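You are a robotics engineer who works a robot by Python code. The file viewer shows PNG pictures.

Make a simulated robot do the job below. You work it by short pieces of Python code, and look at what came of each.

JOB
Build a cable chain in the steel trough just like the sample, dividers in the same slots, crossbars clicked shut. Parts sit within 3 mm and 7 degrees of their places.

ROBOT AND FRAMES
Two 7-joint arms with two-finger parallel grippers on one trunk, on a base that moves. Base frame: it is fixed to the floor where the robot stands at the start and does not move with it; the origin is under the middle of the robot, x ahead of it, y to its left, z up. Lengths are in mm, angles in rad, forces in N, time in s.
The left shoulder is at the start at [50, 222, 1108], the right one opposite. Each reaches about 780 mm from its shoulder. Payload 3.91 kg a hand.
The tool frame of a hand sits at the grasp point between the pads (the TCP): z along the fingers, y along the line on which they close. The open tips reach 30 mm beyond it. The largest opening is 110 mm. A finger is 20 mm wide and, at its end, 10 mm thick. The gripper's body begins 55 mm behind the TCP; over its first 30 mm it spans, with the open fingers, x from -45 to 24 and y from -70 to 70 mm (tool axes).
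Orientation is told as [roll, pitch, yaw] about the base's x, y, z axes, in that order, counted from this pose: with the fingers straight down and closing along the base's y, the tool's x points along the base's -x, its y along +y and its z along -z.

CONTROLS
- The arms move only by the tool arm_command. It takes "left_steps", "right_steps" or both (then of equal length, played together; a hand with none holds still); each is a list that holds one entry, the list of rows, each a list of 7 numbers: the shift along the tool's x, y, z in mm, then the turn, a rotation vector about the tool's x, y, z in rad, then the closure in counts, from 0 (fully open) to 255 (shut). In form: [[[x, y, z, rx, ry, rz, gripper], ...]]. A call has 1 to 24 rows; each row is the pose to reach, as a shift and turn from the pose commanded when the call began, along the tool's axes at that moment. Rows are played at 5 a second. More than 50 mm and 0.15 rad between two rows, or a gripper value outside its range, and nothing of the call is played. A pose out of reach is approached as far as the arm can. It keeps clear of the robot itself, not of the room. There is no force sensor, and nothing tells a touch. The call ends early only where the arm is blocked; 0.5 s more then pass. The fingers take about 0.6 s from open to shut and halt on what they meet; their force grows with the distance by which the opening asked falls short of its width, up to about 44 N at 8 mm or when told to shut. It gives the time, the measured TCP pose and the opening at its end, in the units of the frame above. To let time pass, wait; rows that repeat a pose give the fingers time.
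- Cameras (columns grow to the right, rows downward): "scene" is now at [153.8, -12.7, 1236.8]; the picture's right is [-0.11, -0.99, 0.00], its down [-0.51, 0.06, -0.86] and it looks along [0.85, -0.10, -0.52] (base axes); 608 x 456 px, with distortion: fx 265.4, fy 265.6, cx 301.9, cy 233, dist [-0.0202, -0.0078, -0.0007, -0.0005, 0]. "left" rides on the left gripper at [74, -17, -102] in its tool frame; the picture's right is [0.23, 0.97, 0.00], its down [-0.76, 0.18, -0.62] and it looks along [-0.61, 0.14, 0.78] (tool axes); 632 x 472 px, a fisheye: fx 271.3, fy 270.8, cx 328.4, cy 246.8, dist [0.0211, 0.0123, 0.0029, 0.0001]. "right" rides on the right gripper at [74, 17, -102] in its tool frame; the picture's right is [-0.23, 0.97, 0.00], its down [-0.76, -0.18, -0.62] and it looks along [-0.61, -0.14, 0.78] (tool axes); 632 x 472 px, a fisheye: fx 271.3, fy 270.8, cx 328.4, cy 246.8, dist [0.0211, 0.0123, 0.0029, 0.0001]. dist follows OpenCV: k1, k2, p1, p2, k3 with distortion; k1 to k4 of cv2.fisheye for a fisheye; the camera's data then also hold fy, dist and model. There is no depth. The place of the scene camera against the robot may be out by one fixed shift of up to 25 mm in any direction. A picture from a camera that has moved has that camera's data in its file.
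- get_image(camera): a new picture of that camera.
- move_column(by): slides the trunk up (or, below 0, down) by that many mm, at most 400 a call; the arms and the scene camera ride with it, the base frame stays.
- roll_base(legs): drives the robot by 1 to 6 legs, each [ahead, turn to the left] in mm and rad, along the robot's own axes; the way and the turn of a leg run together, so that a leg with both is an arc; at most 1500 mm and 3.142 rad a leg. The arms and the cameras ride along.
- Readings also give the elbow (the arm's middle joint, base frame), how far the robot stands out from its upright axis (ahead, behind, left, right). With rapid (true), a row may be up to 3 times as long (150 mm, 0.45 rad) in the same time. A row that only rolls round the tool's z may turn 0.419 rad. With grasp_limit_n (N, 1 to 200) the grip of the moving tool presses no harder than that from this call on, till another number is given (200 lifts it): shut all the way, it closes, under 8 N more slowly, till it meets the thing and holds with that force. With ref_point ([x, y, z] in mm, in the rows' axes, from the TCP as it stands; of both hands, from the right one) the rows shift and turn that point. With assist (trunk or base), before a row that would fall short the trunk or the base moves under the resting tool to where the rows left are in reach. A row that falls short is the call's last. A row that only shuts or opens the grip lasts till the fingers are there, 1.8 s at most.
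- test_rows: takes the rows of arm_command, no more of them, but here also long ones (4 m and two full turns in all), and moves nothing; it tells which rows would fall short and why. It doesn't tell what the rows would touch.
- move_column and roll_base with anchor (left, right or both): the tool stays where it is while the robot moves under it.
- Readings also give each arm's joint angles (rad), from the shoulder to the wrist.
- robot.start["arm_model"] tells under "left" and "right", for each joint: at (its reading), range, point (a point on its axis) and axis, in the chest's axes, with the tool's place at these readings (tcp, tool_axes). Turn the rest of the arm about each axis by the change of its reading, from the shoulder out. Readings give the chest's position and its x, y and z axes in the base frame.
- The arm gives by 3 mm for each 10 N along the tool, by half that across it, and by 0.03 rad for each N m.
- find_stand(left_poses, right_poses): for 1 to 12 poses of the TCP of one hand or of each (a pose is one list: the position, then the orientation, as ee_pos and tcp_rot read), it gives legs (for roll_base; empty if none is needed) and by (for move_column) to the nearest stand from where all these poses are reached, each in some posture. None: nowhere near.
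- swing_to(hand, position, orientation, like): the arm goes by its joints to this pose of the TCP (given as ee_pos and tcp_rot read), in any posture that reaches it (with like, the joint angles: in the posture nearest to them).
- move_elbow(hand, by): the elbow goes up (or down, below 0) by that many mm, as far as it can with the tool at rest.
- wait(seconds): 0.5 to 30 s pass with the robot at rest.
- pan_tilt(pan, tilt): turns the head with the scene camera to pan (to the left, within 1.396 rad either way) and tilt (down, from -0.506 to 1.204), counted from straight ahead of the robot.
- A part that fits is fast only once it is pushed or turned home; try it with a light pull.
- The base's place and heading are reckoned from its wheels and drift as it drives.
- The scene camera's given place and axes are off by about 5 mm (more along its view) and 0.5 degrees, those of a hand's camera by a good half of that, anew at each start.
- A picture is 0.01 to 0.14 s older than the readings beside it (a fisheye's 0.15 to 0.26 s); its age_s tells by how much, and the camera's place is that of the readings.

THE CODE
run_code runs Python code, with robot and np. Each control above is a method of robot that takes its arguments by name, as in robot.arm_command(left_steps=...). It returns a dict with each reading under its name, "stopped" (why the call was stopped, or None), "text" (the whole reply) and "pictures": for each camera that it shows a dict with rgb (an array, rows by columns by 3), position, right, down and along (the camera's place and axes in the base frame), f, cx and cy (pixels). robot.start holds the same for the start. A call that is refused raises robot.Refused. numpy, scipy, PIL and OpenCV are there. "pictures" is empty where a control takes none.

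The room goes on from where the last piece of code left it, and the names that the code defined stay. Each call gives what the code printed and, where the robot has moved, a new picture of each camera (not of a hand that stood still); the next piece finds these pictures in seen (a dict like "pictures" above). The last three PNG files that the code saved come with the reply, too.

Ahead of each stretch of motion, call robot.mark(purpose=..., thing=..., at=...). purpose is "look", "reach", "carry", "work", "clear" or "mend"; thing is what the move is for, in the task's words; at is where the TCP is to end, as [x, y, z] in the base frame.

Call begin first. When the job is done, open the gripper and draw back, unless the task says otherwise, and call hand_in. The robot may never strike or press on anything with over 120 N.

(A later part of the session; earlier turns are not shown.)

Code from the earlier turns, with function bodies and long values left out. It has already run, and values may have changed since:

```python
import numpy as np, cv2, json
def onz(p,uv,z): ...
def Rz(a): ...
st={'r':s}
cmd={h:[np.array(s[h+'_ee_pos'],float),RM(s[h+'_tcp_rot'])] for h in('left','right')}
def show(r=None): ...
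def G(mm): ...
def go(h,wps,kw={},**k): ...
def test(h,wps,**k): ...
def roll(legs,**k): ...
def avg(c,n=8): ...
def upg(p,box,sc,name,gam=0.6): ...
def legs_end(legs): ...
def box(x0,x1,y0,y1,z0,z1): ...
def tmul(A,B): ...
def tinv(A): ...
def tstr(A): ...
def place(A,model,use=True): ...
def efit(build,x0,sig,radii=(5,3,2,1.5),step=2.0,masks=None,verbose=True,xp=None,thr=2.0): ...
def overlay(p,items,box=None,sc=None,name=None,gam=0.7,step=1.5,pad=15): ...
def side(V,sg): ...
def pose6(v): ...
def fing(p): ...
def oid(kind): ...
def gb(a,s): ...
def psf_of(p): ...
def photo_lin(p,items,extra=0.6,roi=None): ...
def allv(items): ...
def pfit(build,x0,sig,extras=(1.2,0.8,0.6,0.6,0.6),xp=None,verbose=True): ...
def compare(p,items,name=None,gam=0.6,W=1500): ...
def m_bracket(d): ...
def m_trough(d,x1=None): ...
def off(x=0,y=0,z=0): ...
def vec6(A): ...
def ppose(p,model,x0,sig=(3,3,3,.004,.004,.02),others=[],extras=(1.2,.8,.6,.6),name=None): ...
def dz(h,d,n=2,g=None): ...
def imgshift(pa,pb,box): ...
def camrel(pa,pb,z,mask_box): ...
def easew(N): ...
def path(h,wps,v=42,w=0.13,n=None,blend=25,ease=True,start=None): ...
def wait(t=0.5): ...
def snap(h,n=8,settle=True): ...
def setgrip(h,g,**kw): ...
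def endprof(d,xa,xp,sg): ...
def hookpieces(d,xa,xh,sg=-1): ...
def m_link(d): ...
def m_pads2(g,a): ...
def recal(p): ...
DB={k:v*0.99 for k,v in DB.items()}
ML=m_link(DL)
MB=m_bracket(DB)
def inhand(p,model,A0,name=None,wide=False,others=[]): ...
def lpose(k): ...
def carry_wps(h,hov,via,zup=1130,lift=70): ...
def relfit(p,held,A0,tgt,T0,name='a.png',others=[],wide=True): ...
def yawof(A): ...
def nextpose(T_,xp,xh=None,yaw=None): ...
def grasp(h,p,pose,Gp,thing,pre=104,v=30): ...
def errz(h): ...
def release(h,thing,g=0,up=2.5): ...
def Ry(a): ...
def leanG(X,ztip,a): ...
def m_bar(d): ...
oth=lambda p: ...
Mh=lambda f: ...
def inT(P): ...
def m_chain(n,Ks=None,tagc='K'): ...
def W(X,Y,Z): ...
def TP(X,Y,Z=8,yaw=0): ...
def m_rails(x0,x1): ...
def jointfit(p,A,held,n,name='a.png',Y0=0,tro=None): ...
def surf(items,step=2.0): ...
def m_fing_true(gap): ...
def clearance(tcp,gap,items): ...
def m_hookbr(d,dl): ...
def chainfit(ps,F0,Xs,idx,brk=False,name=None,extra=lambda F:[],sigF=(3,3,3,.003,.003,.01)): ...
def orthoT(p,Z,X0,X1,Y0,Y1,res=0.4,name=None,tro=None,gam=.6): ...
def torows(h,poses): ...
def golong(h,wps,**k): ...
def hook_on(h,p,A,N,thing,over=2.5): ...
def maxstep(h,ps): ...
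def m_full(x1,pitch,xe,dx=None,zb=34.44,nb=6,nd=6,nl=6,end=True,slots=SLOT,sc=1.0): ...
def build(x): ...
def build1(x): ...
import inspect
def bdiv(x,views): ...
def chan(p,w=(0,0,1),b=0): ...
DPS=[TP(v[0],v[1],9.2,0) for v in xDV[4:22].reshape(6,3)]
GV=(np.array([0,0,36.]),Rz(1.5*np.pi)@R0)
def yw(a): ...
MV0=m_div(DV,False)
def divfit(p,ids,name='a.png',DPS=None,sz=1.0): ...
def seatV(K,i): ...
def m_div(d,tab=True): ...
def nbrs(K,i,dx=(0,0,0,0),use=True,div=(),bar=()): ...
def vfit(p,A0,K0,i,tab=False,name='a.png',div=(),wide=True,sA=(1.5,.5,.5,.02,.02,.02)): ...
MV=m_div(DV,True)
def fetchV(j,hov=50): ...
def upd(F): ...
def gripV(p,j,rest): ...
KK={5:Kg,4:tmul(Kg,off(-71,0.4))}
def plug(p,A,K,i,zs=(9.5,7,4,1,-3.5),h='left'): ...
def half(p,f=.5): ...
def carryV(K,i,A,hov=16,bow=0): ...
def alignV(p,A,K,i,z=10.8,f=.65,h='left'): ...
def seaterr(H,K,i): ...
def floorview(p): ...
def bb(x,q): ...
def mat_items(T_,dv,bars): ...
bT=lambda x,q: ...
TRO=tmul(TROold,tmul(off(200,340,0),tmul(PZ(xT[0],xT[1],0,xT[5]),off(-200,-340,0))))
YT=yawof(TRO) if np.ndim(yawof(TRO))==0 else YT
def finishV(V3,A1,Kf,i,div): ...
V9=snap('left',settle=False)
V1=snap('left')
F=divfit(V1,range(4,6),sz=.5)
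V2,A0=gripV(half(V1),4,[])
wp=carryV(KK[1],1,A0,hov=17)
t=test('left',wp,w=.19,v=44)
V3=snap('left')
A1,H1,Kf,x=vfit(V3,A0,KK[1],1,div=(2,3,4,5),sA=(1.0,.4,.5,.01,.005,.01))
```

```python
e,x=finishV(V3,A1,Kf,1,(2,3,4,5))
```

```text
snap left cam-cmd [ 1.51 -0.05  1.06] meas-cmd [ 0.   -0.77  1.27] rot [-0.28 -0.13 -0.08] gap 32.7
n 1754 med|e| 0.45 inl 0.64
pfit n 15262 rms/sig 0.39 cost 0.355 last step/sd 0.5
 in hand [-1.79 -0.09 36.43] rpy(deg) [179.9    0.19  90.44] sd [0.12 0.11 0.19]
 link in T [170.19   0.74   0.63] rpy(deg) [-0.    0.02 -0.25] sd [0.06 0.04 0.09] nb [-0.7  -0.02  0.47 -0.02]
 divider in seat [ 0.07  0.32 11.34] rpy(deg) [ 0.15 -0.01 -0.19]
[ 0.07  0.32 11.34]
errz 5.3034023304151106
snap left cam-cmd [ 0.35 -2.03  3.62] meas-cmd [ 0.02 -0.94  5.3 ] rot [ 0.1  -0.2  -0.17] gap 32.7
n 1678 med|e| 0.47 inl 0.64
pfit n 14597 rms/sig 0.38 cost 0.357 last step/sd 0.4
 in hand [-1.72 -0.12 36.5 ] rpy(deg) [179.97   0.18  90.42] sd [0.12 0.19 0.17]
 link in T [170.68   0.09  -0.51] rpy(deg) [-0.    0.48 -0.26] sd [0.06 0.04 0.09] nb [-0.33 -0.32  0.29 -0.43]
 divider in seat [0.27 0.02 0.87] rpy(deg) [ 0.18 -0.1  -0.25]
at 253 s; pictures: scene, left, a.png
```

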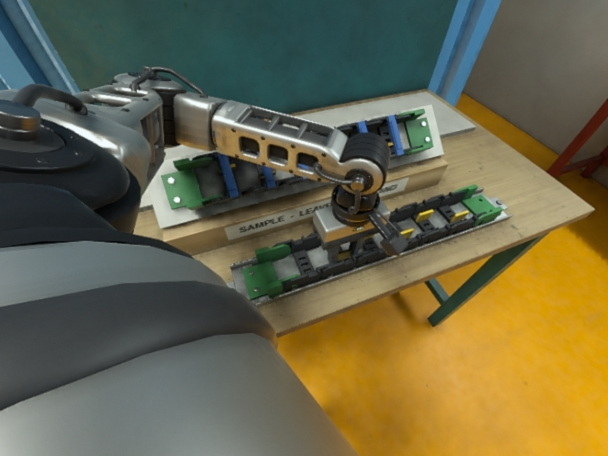

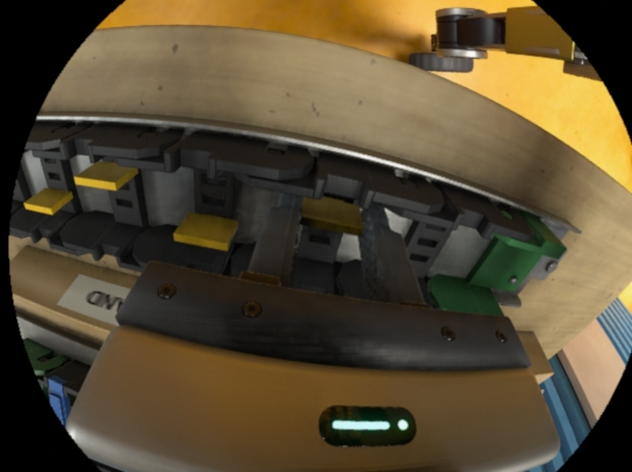

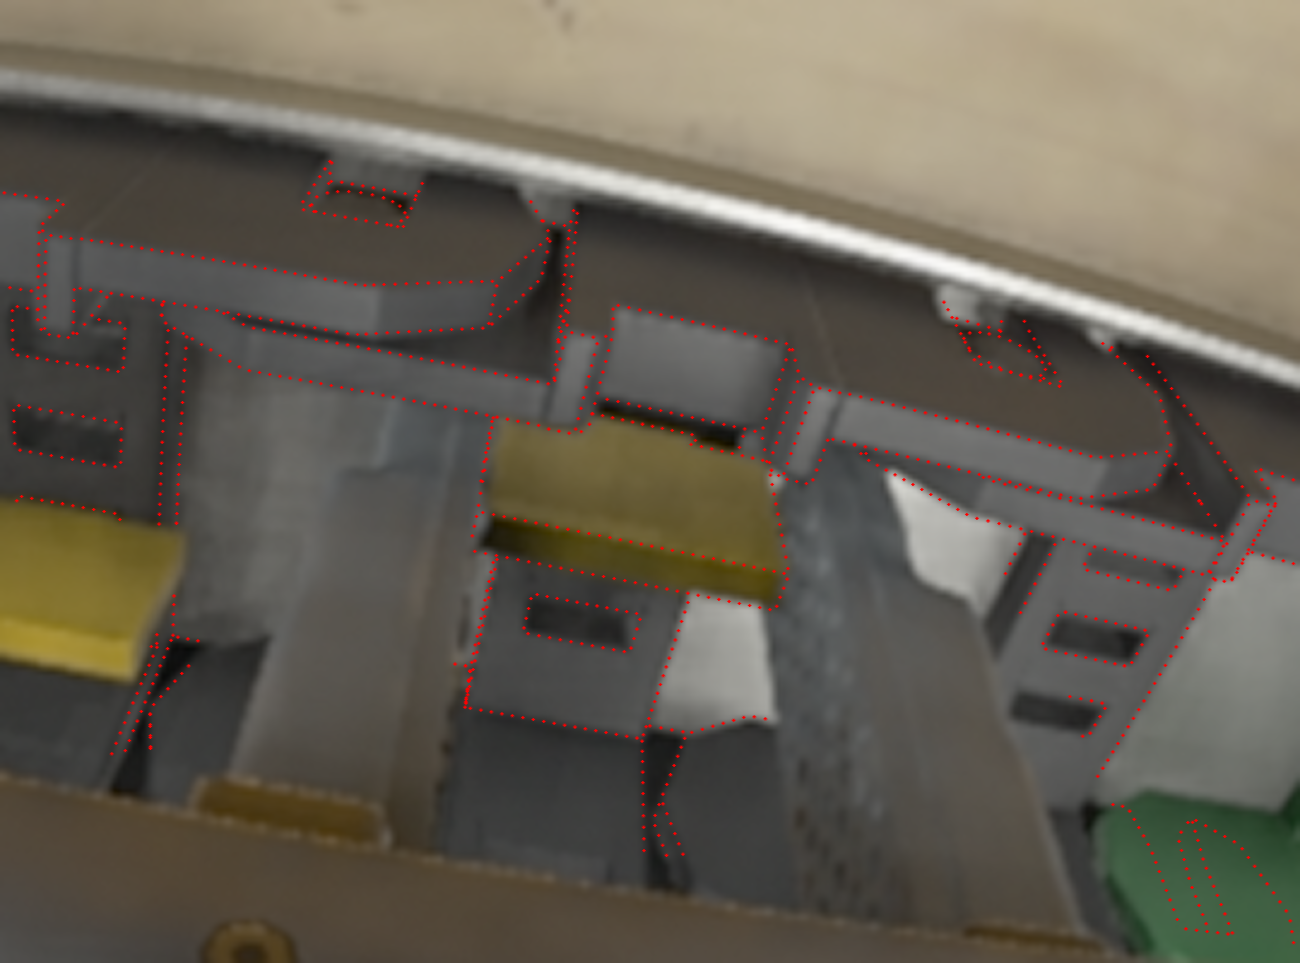

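```python
KK[0]=tmul(KK[1],off(-71.2,0)); KK[0]=(KK[0][0],TRO[1])
r=release('left','divider',g=G(52),up=3)
V9=snap('left',settle=False)
A3,H3,Kg,x=vfit(V9,tmul(tinv(V9['tcp']),seatV(KK[1],1)),KK[1],1,div=(2,3,4,5),sA=(1,1,1,.02,.02,.02),name='b.png')
assert abs(seaterr(H3,Kg,1)[2])<1.5
wp=fetchV(5); t=test('left',wp,w=.19,v=44); print(t); assert t.startswith('every')
robot.mark(purpose='reach',thing='divider',at=list(tmul(DPS[5],GV)[0]))
r=go('left',wp,kw=dict(rapid=True),w=.19,v=44); show()
V1=snap('left'); F=divfit(V1,[5],sz=.5)
for i in F: print(i,tstr(tmul(tinv(TRO),F[i])))
```

```text
snap left cam-cmd [ 0.88 -1.55  0.88] meas-cmd [ 0.82 -1.64  1.5 ] rot [ 0.19  0.22 -0.16] gap 51.6
n 1553 med|e| 0.46 inl 0.63
pfit n 14272 rms/sig 0.41 cost 0.364 last step/sd 3.7
 in hand [-1.72  0.02 35.46] rpy(deg) [179.76  -0.14  90.2 ] sd [0.16 0.15 0.28]
 link in T [170.5    0.64   1.13] rpy(deg) [-0.09  0.17 -0.22] sd [0.06 0.04 0.08] nb [-0.2  -0.33  0.36 -0.35]
 divider in seat [ 0.43 -0.15 -0.03] rpy(deg) [ 0.05 -0.   -0.07]
every row is in reach
t 258.1 stopped None base [110.3, 303.3, -1.157] chest [109.0, 302.3, 1224.8]
  left [785.3, 295.1, 962.0] [-0.002, -0.001, -3.087] gap 62.0 q [0.965, 1.756, -1.342, 1.47, -1.419, 1.22, 0.916] elb [595.1, 485.6, 1248.6] err [-0.66 -0.77  1.68]
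  right [108.1, -89.0, 1085.0] [-0.002, 0.003, 2.539] gap 109.7 q [1.492, 0.81, -1.299, 2.128, -1.503, 1.78, 0.756] elb [-174.8, -112.1, 1216.1] err [ 0.3 -0.5 -0.1]
snap left cam-cmd [-1.72 -0.05  0.62] meas-cmd [-0.76 -0.77  2.08] rot [ 0.12  0.11 -0.16] gap 62.0
n 101 med|e| 0.23 inl 0.98
pfit n 1021 rms/sig 0.35 cost 0.173 last step/sd 0.0
[-0.06 -0.49 -0.11] [[ 0.05 -0.01 -0.  ]]
5 [-22.43 312.34   9.62] rpy(deg) [0.   0.   0.16]
at 259 s; pictures: scene, left, b.png, a.png
```

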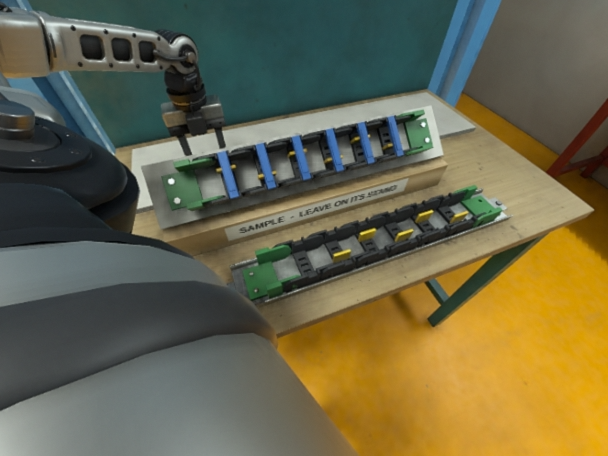

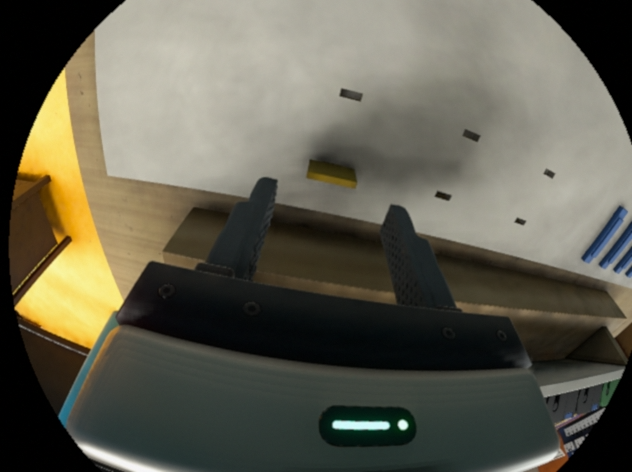

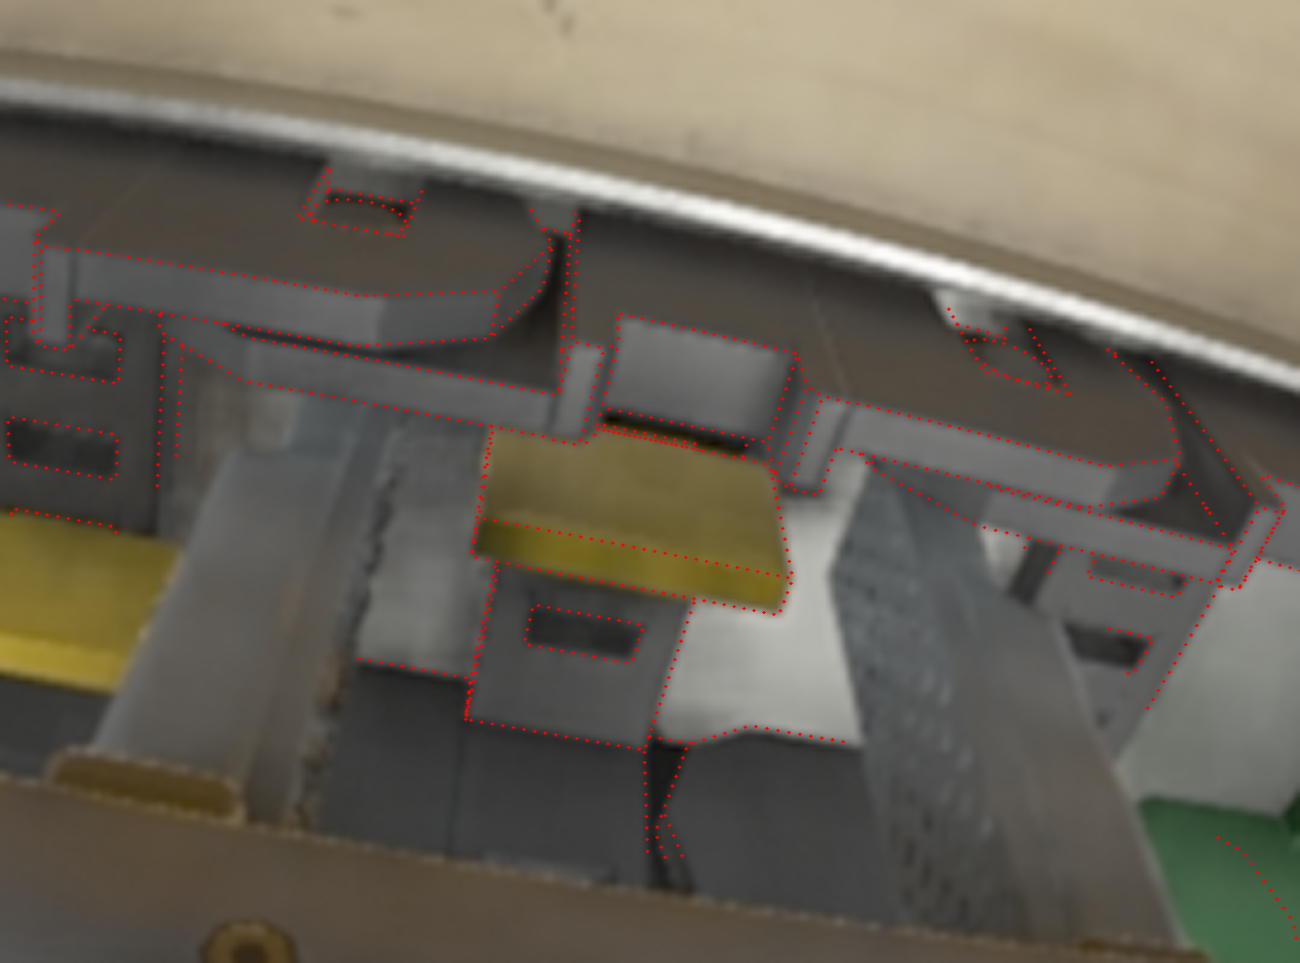

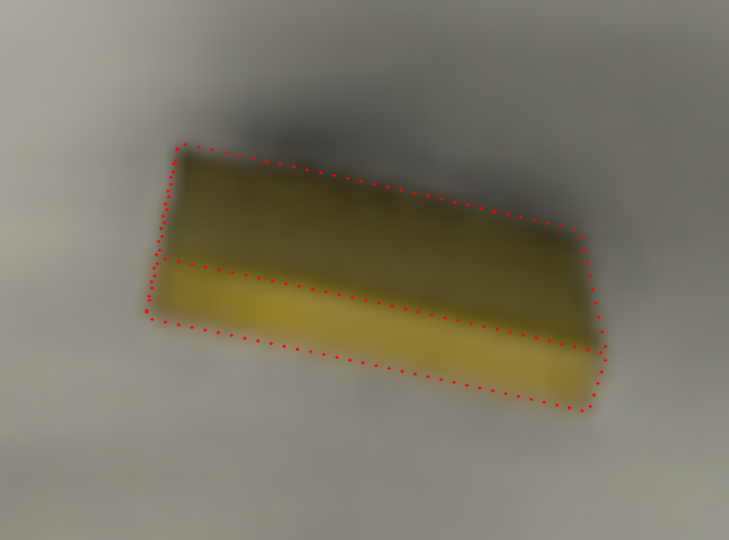

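```python
upd(F)
V2,A0=gripV(half(V1),5,[])
wp=carryV(KK[0],0,A0,hov=17,bow=5); t=test('left',wp,w=.19,v=44); print(t); assert t.startswith('every')
assert abs(st['r']['left_finger_gap']-32.8)<1 and abs(A0[0][0])<3.5
robot.mark(purpose='carry',thing='divider',at=list(wp[-1][0]-[0,0,17]))
r=go('left',wp,kw=dict(rapid=True),w=.19,v=44); show()
V3=snap('left'); A1,H1,Kf,x=vfit(V3,A0,KK[0],0,div=(1,2,3,4,5),sA=(1.0,.4,.5,.01,.005,.01))
```

```text
gap 32.9
snap left cam-cmd [0.1  0.31 0.85] meas-cmd [-1.12 -0.62  2.16] rot [ 0.08  0.16 -0.08] gap 32.9
 kin [-0.08  0.02 36.83] rpy(deg) [-179.95   -0.04   90.08]
every row is in reach
t 264.9 stopped None base [110.3, 303.3, -1.157] chest [108.5, 304.5, 1226.4]
  left [495.3, 156.8, 929.8] [0.003, -0.002, 0.049] gap 32.9 q [0.887, 1.395, -1.293, 2.32, -1.93, 1.363, -0.986] elb [622.1, 405.9, 1187.9] err [ 0.97 -1.95  2.08]
  right [108.1, -89.0, 1085.0] [-0.002, 0.003, 2.539] gap 109.7 q [1.489, 0.812, -1.302, 2.128, -1.508, 1.777, 0.756] elb [-173.2, -112.6, 1214.1] err [ 0.3 -0.5 -0.1]
snap left cam-cmd [ 1.03 -1.8   1.59] meas-cmd [ 0.97 -1.95  2.28] rot [ 0.09 -0.13 -0.03] gap 32.9
n 2140 med|e| 0.50 inl 0.58
pfit n 18480 rms/sig 0.52 cost 0.543 last step/sd 0.3
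 in hand [ 0.43  0.02 37.  ] rpy(deg) [-179.73    0.23   90.64] sd [0.21 0.11 0.39]
 link in T [99.84 -0.28  0.32] rpy(deg) [-0.01  0.02 -0.18] sd [0.03 0.02 0.06] nb [ 0.76 -0.34  0.64  0.38]
 divider in seat [ 1.43  1.19 18.53] rpy(deg) [-0.13  0.3  -0.5 ]
at 265 s; pictures: scene, left, a.png
```

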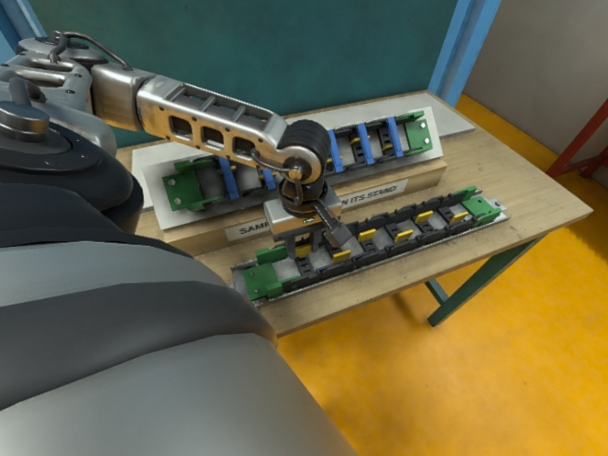

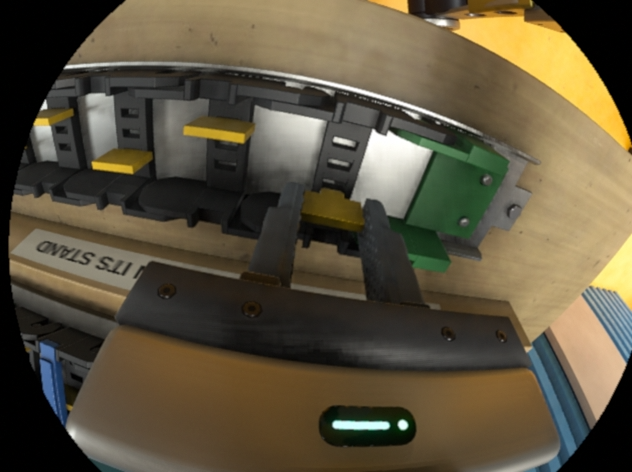

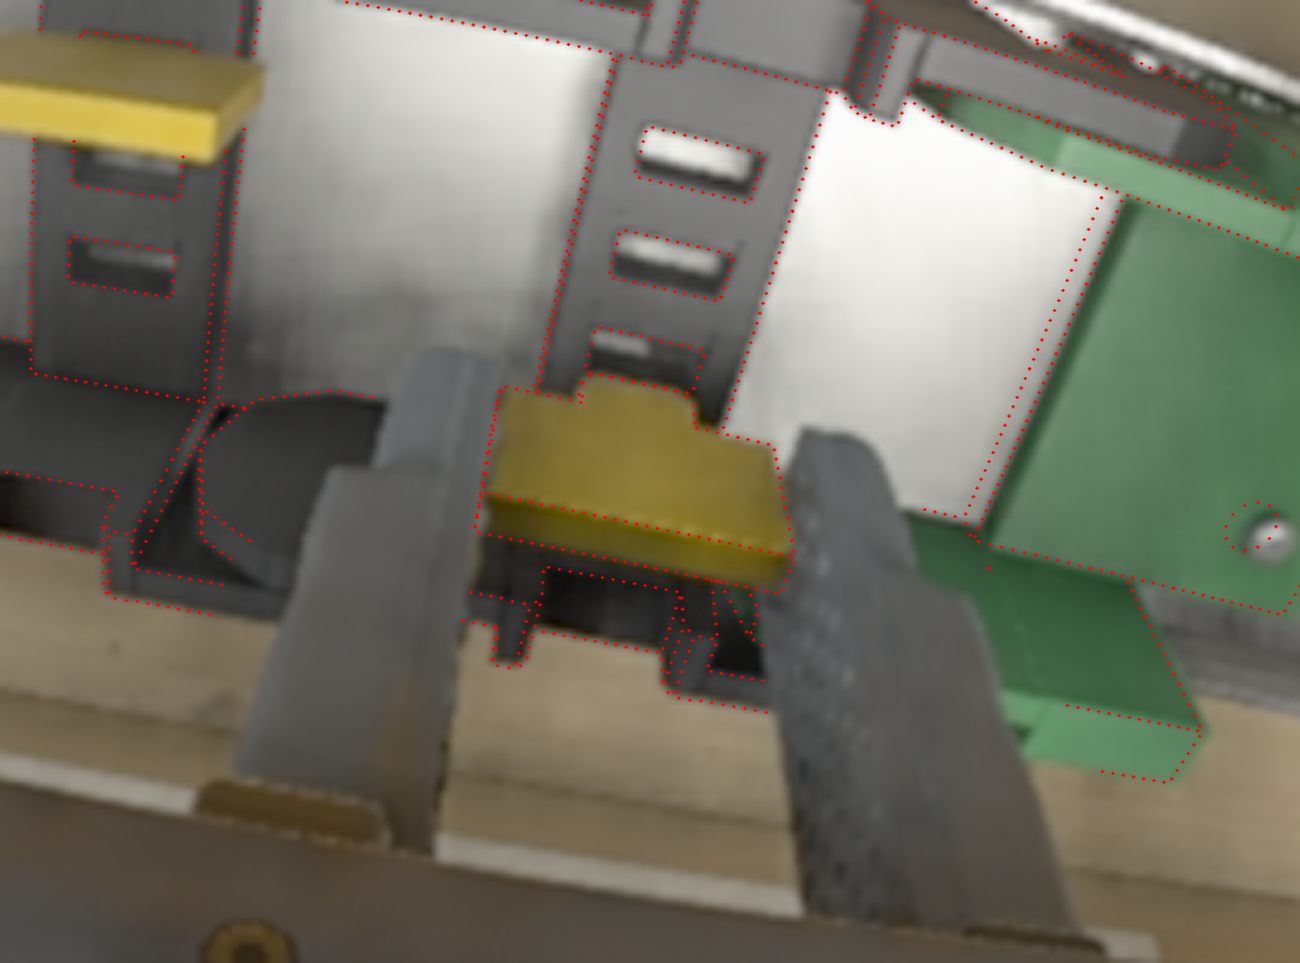

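```python
e,x=finishV(V3,A1,Kf,0,(1,2,3,4,5))
assert abs(e[2])<2
r=release('left','divider',g=G(52),up=3)
V9=snap('left',settle=False)
A3,H3,Kg,x=vfit(V9,tmul(tinv(V9['tcp']),seatV(KK[0],0)),KK[0],0,div=(1,2,3,4,5),sA=(1,1,1,.02,.02,.02),name='b.png')
```

```text
snap left cam-cmd [ 1.64 -1.81  1.97] meas-cmd [ 1.18 -1.49  1.73] rot [ 0.34 -0.13 -0.23] gap 32.9
n 2183 med|e| 0.45 inl 0.63
pfit n 19251 rms/sig 0.53 cost 0.545 last step/sd 0.3
 in hand [ 0.39  0.01 37.03] rpy(deg) [-179.76    0.17   90.48] sd [0.12 0.11 0.19]
 link in T [99.32 -0.46  0.8 ] rpy(deg) [-0.1   0.04 -0.27] sd [0.03 0.02 0.05] nb [ 0.7  -0.37  0.55  0.4 ]
 divider in seat [ 0.8   0.93 10.91] rpy(deg) [-0.01  0.28 -0.27]
[ 0.8   0.93 10.91]
errz 5.239933421698197
snap left cam-cmd [ 1.73 -1.26  5.55] meas-cmd [ 1.56 -1.56  5.24] rot [ 0.13 -0.25 -0.31] gap 32.9
n 2190 med|e| 0.49 inl 0.60
pfit n 20204 rms/sig 0.54 cost 0.574 last step/sd 0.9
 in hand [ 0.46  0.05 37.05] rpy(deg) [-179.69    0.2    90.49] sd [0.11 0.11 0.17]
 link in T [99.14  0.2   0.14] rpy(deg) [ 0.1   0.07 -0.27] sd [0.03 0.02 0.04] nb [0.21 0.12 0.62 0.49]
 divider in seat [ 0.05 -0.38  0.64] rpy(deg) [-0.16  0.07 -0.36]
snap left cam-cmd [ 1.58 -1.24  0.53] meas-cmd [ 1.36 -0.56  1.24] rot [ 0.22 -0.13 -0.23] gap 51.9
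n 2140 med|e| 0.52 inl 0.57
pfit n 20246 rms/sig 0.53 cost 0.559 last step/sd 1.2
 in hand [ 0.84 -0.81 35.27] rpy(deg) [-177.98   -0.07   90.79] sd [0.19 0.11 0.34]
 link in T [99.46 -0.13  1.01] rpy(deg) [ 0.03  0.15 -0.17] sd [0.03 0.02 0.04] nb [0.19 0.15 0.68 0.51]
 divider in seat [ 0.01 -0.67  0.06] rpy(deg) [-1.92 -0.19 -0.69]
at 269 s; pictures: scene, left, a.png, b.png
```

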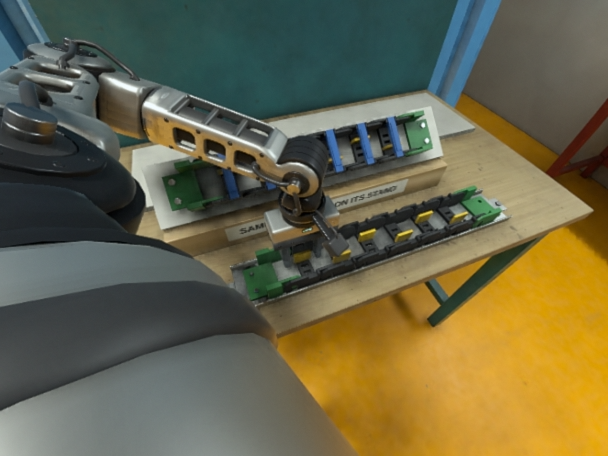

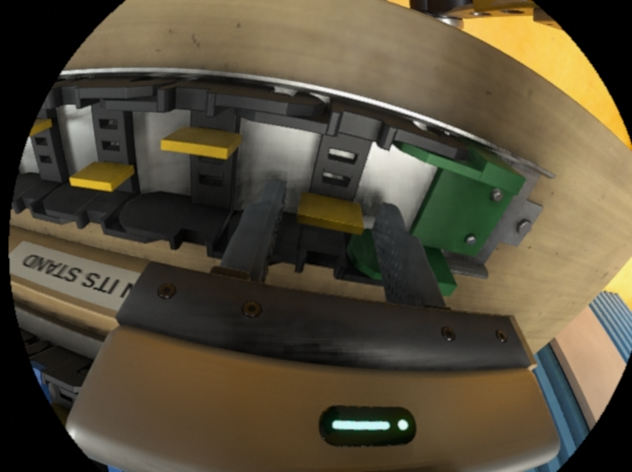

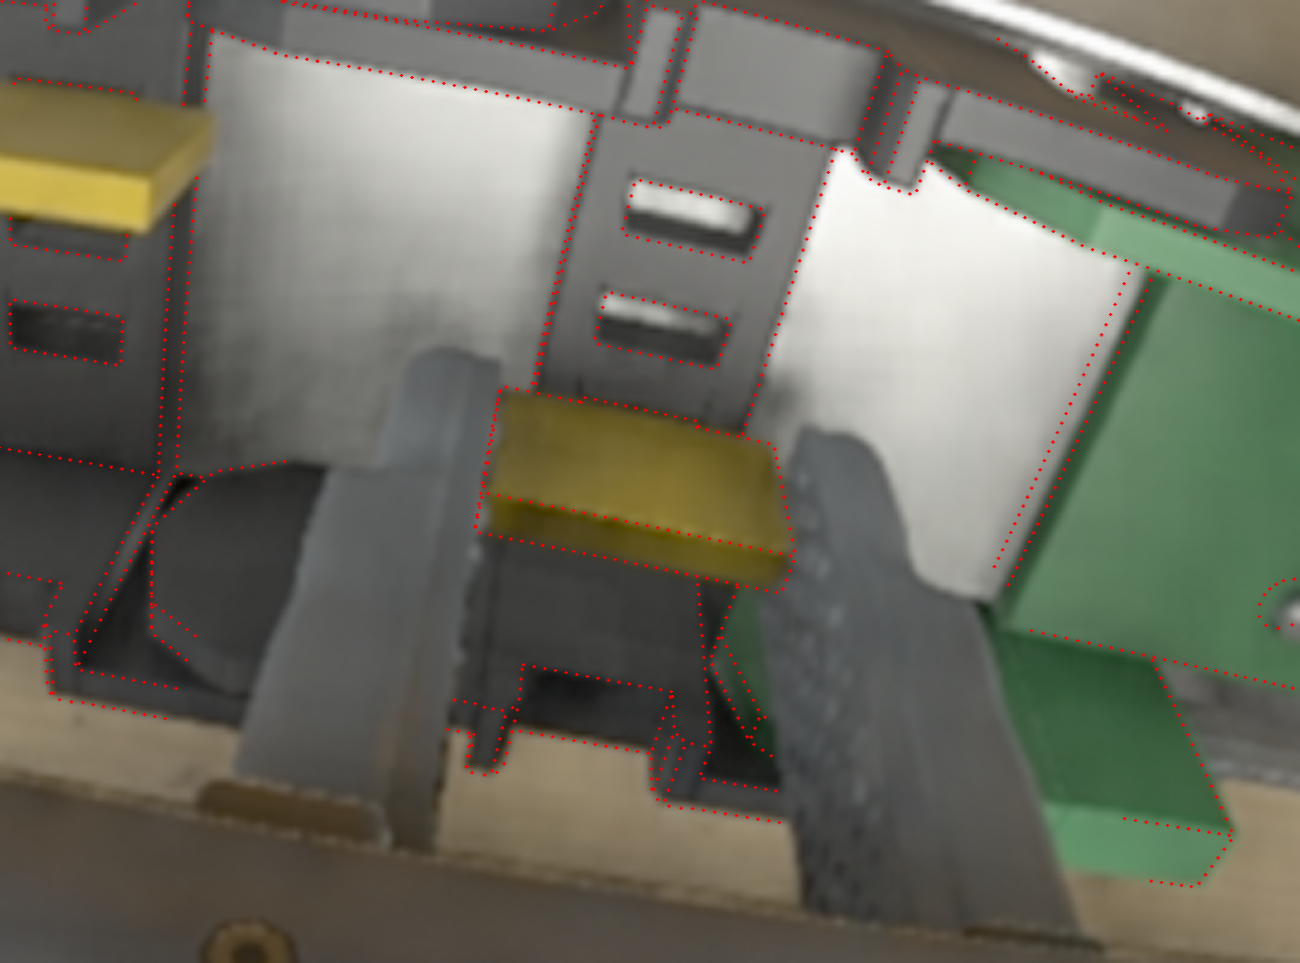

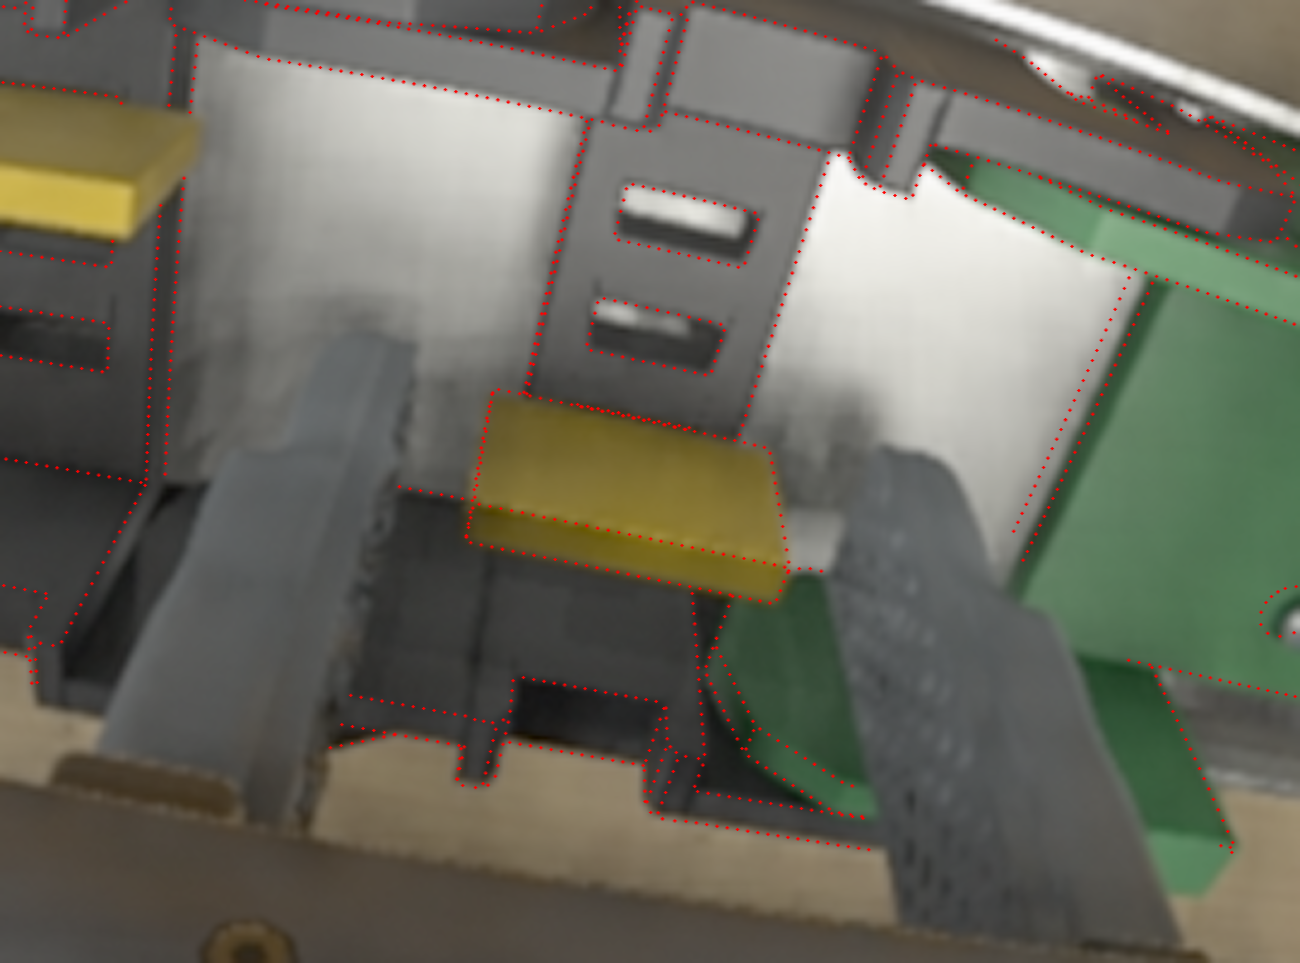

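```python
print(DB)
for q in (V3,V9):
    K=KK[0]; xk=vec6(K); xb=vec6(tmul(K,off(-100.5)))
    def b(x):
        K=pose6(x[:6]); B=pose6(x[6:12])
        it=place(K,ML,'K')+place(B,MB,'B')+place(tmul(K,off(71.2,.4)),ML,'N')+place(tmul(K,off(0,14,9.2)),MV0,False)+place(tmul(K,off(71.2,-14,9.2)),MV0,False)
        for s in(1,-1): it+=place(K,[(side(box(-130,130,44,47.5,-3,13),s),'o')],False)
        if q is V3: it+=place(H1,MV,False)
        return [(q,it+fing(q))]
    x0=np.r_[xk,xb]; sg=[2,2,2,.004,.004,.01,3,2,2,.02,.02,.02]
    x,sd=efit(b,x0,sg,radii=(4,3,2)); x,sd=pfit(b,x,sg,xp=x0)
    print(tstr(tmul(tinv(pose6(x[:6])),pose6(x[6:]))),sd[6:9])
overlay(*b(x)[0],name='a.png',box=(340,120,570,310),step=2.5)
upg(V9,(340,120,570,310),5.5,'b.png')
```

```text
{'p0': np.float64(-15.187808873285542), 'p1': np.float64(44.08565108811092), 'wi': np.float64(32.490075286047215), 'tp': np.float64(6.247729472457264), 'b0': np.float64(17.020188683086435), 'b1': np.float64(42.99850618037545), 'wo': np.float64(42.45244477909996), 'H': np.float64(43.068383840094754), 'zc': np.float64(20.927773718424866), 'Rr': np.float64(21.97724666650117), 'xp': np.float64(64.9354646734164), 'wm': np.float64(36.891491491488175), 'rp': 5.0489999999999995, 'wp': np.float64(41.589001211526885), 'hy': np.float64(18.21473217644596), 'hr': np.float64(4.692478615030114), 'z0': 0.099, 'z1': 42.867, 'e0': 5.742, 'e1': 15.84, 'f1': 6.732, 'e2': 19.997999999999998, 'f2': 21.285, 'e3': 15.939000000000002, 'f3': 35.442, 'e4': 5.742}
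n 2003 med|e| 0.35 inl 0.70
pfit n 17149 rms/sig 0.49 cost 0.502 last step/sd 0.2
[-103.33    0.25   -0.47] rpy(deg) [0.67 1.23 0.37] [0.07 0.08 0.12]
n 2108 med|e| 0.40 inl 0.66
pfit n 18973 rms/sig 0.52 cost 0.534 last step/sd 0.8
[-102.44    0.3     1.06] rpy(deg) [0.58 1.21 0.45] [0.08 0.07 0.1 ]
at 269 s; pictures: a.png, b.png
```

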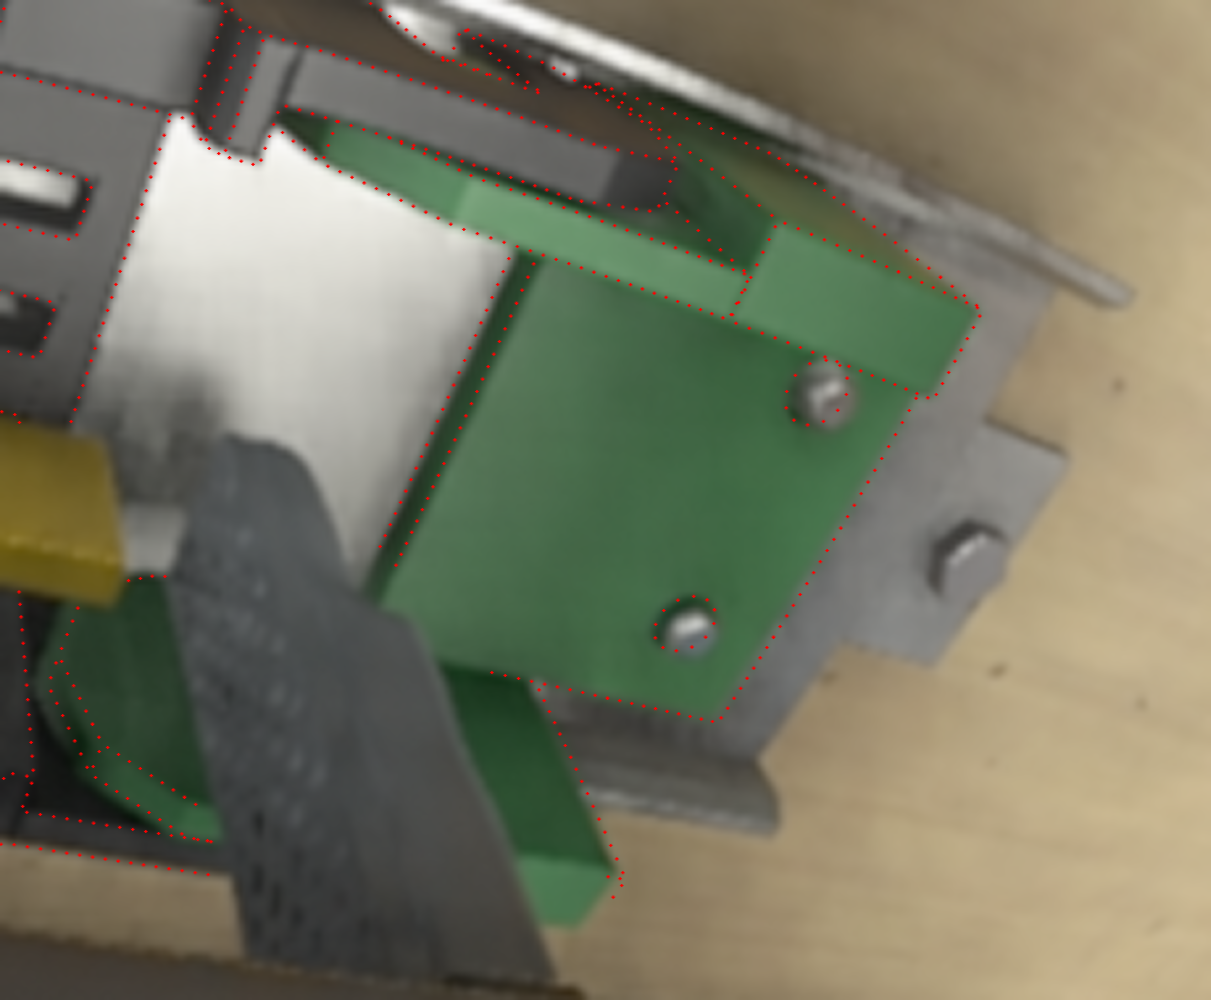

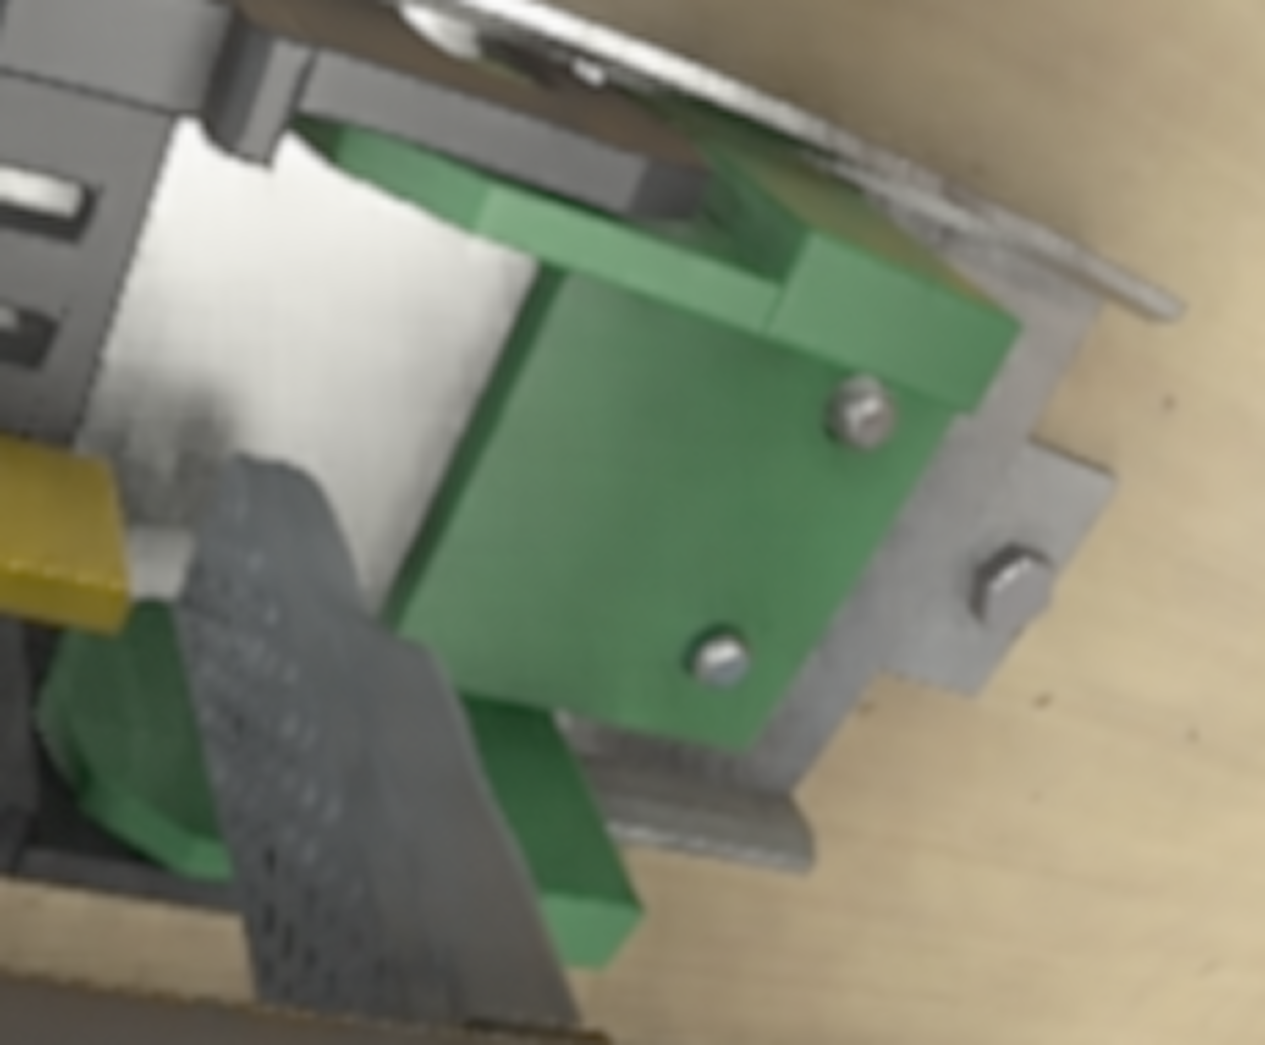

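```python
Sx=avg('scene')
print('leg foot',inT(onz(Sx,np.array([[433.,324.]]),0)))
print('rack foot',inT(onz(Sx,np.array([[548.,176.],[590,172]]),0)))
print('table corner',inT(onz(Sx,np.array([[592.,212.],[463,95]]),861.5)))
b=st['r']; k=[k for k in b if 'robot' in k]; print(k,b[k[0]])
bx=b[k[0]]; print('base T',inT(np.array([bx[0],bx[1],864.6])),'rel',bx[2]-YT-np.pi/2)
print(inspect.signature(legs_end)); 
def endT(legs):
    x,y,h=bx
    for d,a in legs:
        n=50
        for i in range(n): h+=a/n/2; x+=d/n*np.cos(h); y+=d/n*np.sin(h); h+=a/n/2
        P=np.array([x,y,864.6]); print(' ',inT(P).round(0),round(h-YT-np.pi/2,2),'R shoulder',inT(P+Rz(h)@[50,-222,0]).round(0))
legs=[[150,-.33],[545,0],[0,2.73]]; endT(legs)
```

```text
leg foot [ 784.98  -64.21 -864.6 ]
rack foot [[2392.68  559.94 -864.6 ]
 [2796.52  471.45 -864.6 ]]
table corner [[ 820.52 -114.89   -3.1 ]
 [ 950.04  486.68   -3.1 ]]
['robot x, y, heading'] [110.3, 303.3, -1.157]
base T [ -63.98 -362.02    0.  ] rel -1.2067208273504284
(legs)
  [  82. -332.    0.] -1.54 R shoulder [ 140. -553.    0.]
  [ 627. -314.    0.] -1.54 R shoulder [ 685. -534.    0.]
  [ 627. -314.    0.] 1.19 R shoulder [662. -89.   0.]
at 269 s; pictures: none, as the robot has not moved
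```

```python
a=inT(cmd['left'][0]); hb=bx[2]
pk=np.array([bx[0],bx[1],0])+Rz(hb)@[300,270,1105]
wp=[(W(a[0],a[1],a[2]+70),None,None),(pk,None,G(52))]
print(inT(pk)); t=test('left',wp); print(t); assert t.startswith('every')
legs=[[100,-.29],[505,0]]; endT(legs+[[0,2.35]])
KT={i:tmul(tinv(TRO),KK[i]) for i in KK}
robot.mark(purpose='clear',thing='divider',at=list(pk))
r=go('left',wp); show(); assert not r['stopped']
LP1=snap('left'); S2=avg('scene')
robot.mark(purpose='reach',thing='crossbar',at=list(W(594,339,40)))
r=roll(legs); show(); print(r['text'][-420:])
LP2=snap('left'); S3=avg('scene'); upg(LP1,(0,0,632,472),2,'a.png')
```

```text
[120.21  -2.89 240.4 ]
every row is in reach
  [  33. -340.    0.] -1.5 R shoulder [ 100. -558.    0.]
  [ 537. -303.    0.] -1.5 R shoulder [ 603. -521.    0.]
  [ 537. -303.    0.] 0.85 R shoulder [ 645. -103.    0.]
t 270.6 stopped None base [110.3, 303.3, -1.157] chest [109.0, 302.8, 1229.8]
  left [477.8, 135.6, 1107.0] [0.001, -0.004, 0.047] gap 51.9 q [1.272, 1.285, -0.962, 2.353, -1.401, 1.859, -0.866] elb [629.6, 368.2, 1212.8] err [-0.34 -1.58  2.  ]
  right [106.7, -88.1, 1084.5] [-0.002, 0.001, 2.541] gap 109.7 q [1.482, 0.812, -1.307, 2.129, -1.515, 1.772, 0.754] elb [-173.5, -111.8, 1214.1] err [-1.1  0.4 -0.6]
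snap left cam-cmd [ 1.31 -0.89  1.41] meas-cmd [-0.34 -1.68  2.  ] rot [ 0.15 -0.25 -0.3 ] gap 51.9
t 275.3 stopped None base [191.7, -284.2, -1.456] chest [195.3, -289.2, 1230.2]
  left [499.3, -554.4, 1105.5] [-0.002, -0.003, -0.246] gap 51.9 q [1.272, 1.285, -0.962, 2.353, -1.401, 1.859, -0.864] elb [710.7, -378.0, 1212.8] err [0. 0. 0.]
  right [80.2, -663.6, 1084.1] [-0.002, 0.0, 2.246] gap 109.7 q [1.482, 0.812, -1.306, 2.129, -1.515, 1.772, 0.754] elb [-194.4, -603.3, 1219.9] err [0. 0. 0.]
ght_finger_gap: 109.7
right_joint angles: [1.482, 0.812, -1.306, 2.129, -1.515, 1.772, 0.754]
right_elbow: [-194.4, -603.3, 1219.9]
trunk travel left (down, up): [-472.0, 11.0]
robot x, y, heading: [191.7, -284.2, -1.456]
stands out: [456.0, 293.0, 570.0, 490.0]
chest position: [195.3, -289.2, 1230.2]
chest axes: [[0.1148, -0.9934, -0.0003], [0.9934, 0.1148, 0.0], [0.0001, -0.0003, 1.0]]
head pan, tilt: [0.85, 0.902]
snap left cam-cmd [ 1.19  0.82 -0.19] meas-cmd [ 0.  -0.1  0.1] rot [ 0.02 -0.01  0.02] gap 51.9
at 276 s; pictures: scene, right, left, a.png
```

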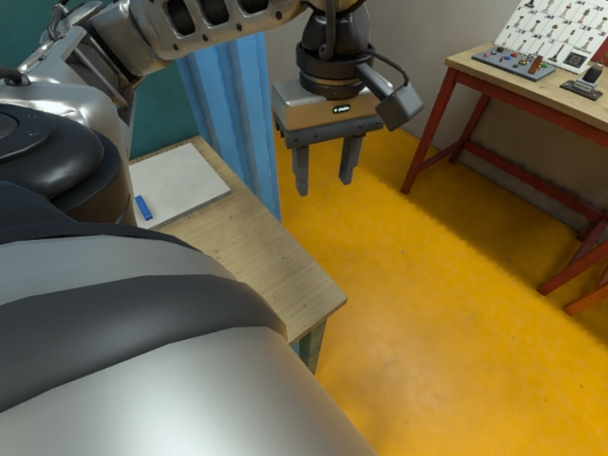

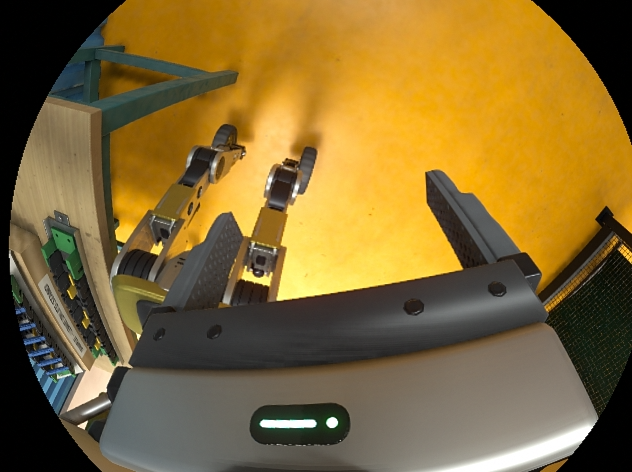

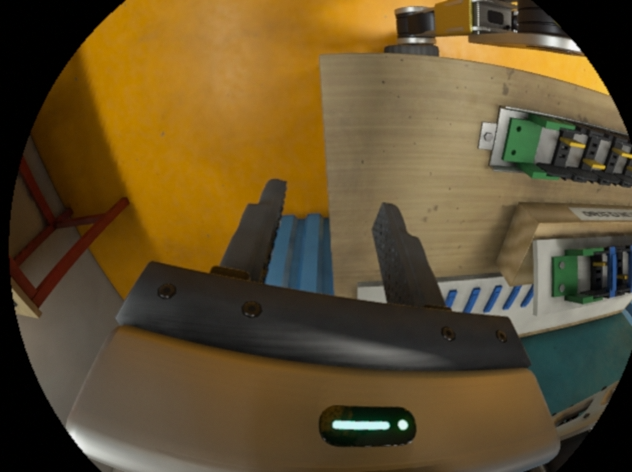

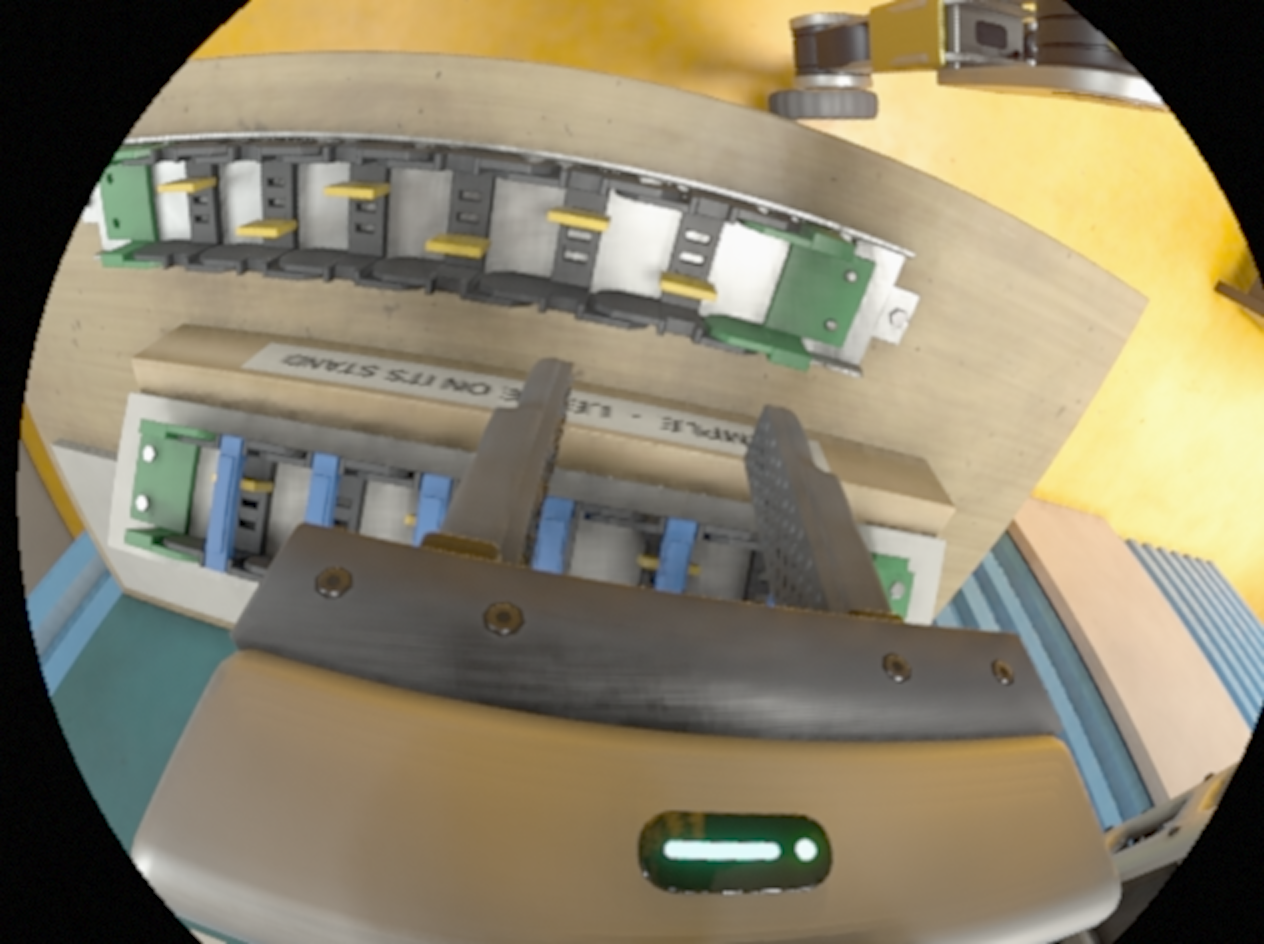

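```python
MCH=m_full(100.4,70.7,101.5,nb=0)
overlay(LP2,place(TRO,MCH)+fing(LP2),name='a.png',box=(460,80,632,220))
def locfit(p,T0,model,c=(450,0),sig=(10,10,2,.002,.002,.03),radii=(6,4,3,2,1.5),name='b.png',box=None,x0=None,photo=True):
    f=lambda x:tmul(T0,tmul(off(*c),tmul(pose6(x),off(-c[0],-c[1]))))
    b=lambda x:[(p,place(f(x),model)+fing(p))]
    x=np.zeros(6) if x0 is None else np.array(x0,float)
    x,sd=efit(b,x,sig,radii=radii)
    if photo: x,sd=pfit(b,x,sig)
    print(x[:3],np.degrees(x[3:]),sd[:3])
    if name: overlay(*b(x)[0],name=name,box=box)
    return f(x),x
Tn,x=locfit(LP2,TRO,MCH,box=(460,80,632,220))
```

```text
n 1113 med|e| 0.40 inl 0.69
pfit n 6102 rms/sig 0.50 cost 0.408 last step/sd 0.1
[-10.18   2.37  -1.24] [ 0.11  0.13 -0.52] [0.32 0.1  0.3 ]
at 276 s; pictures: a.png, b.png
```

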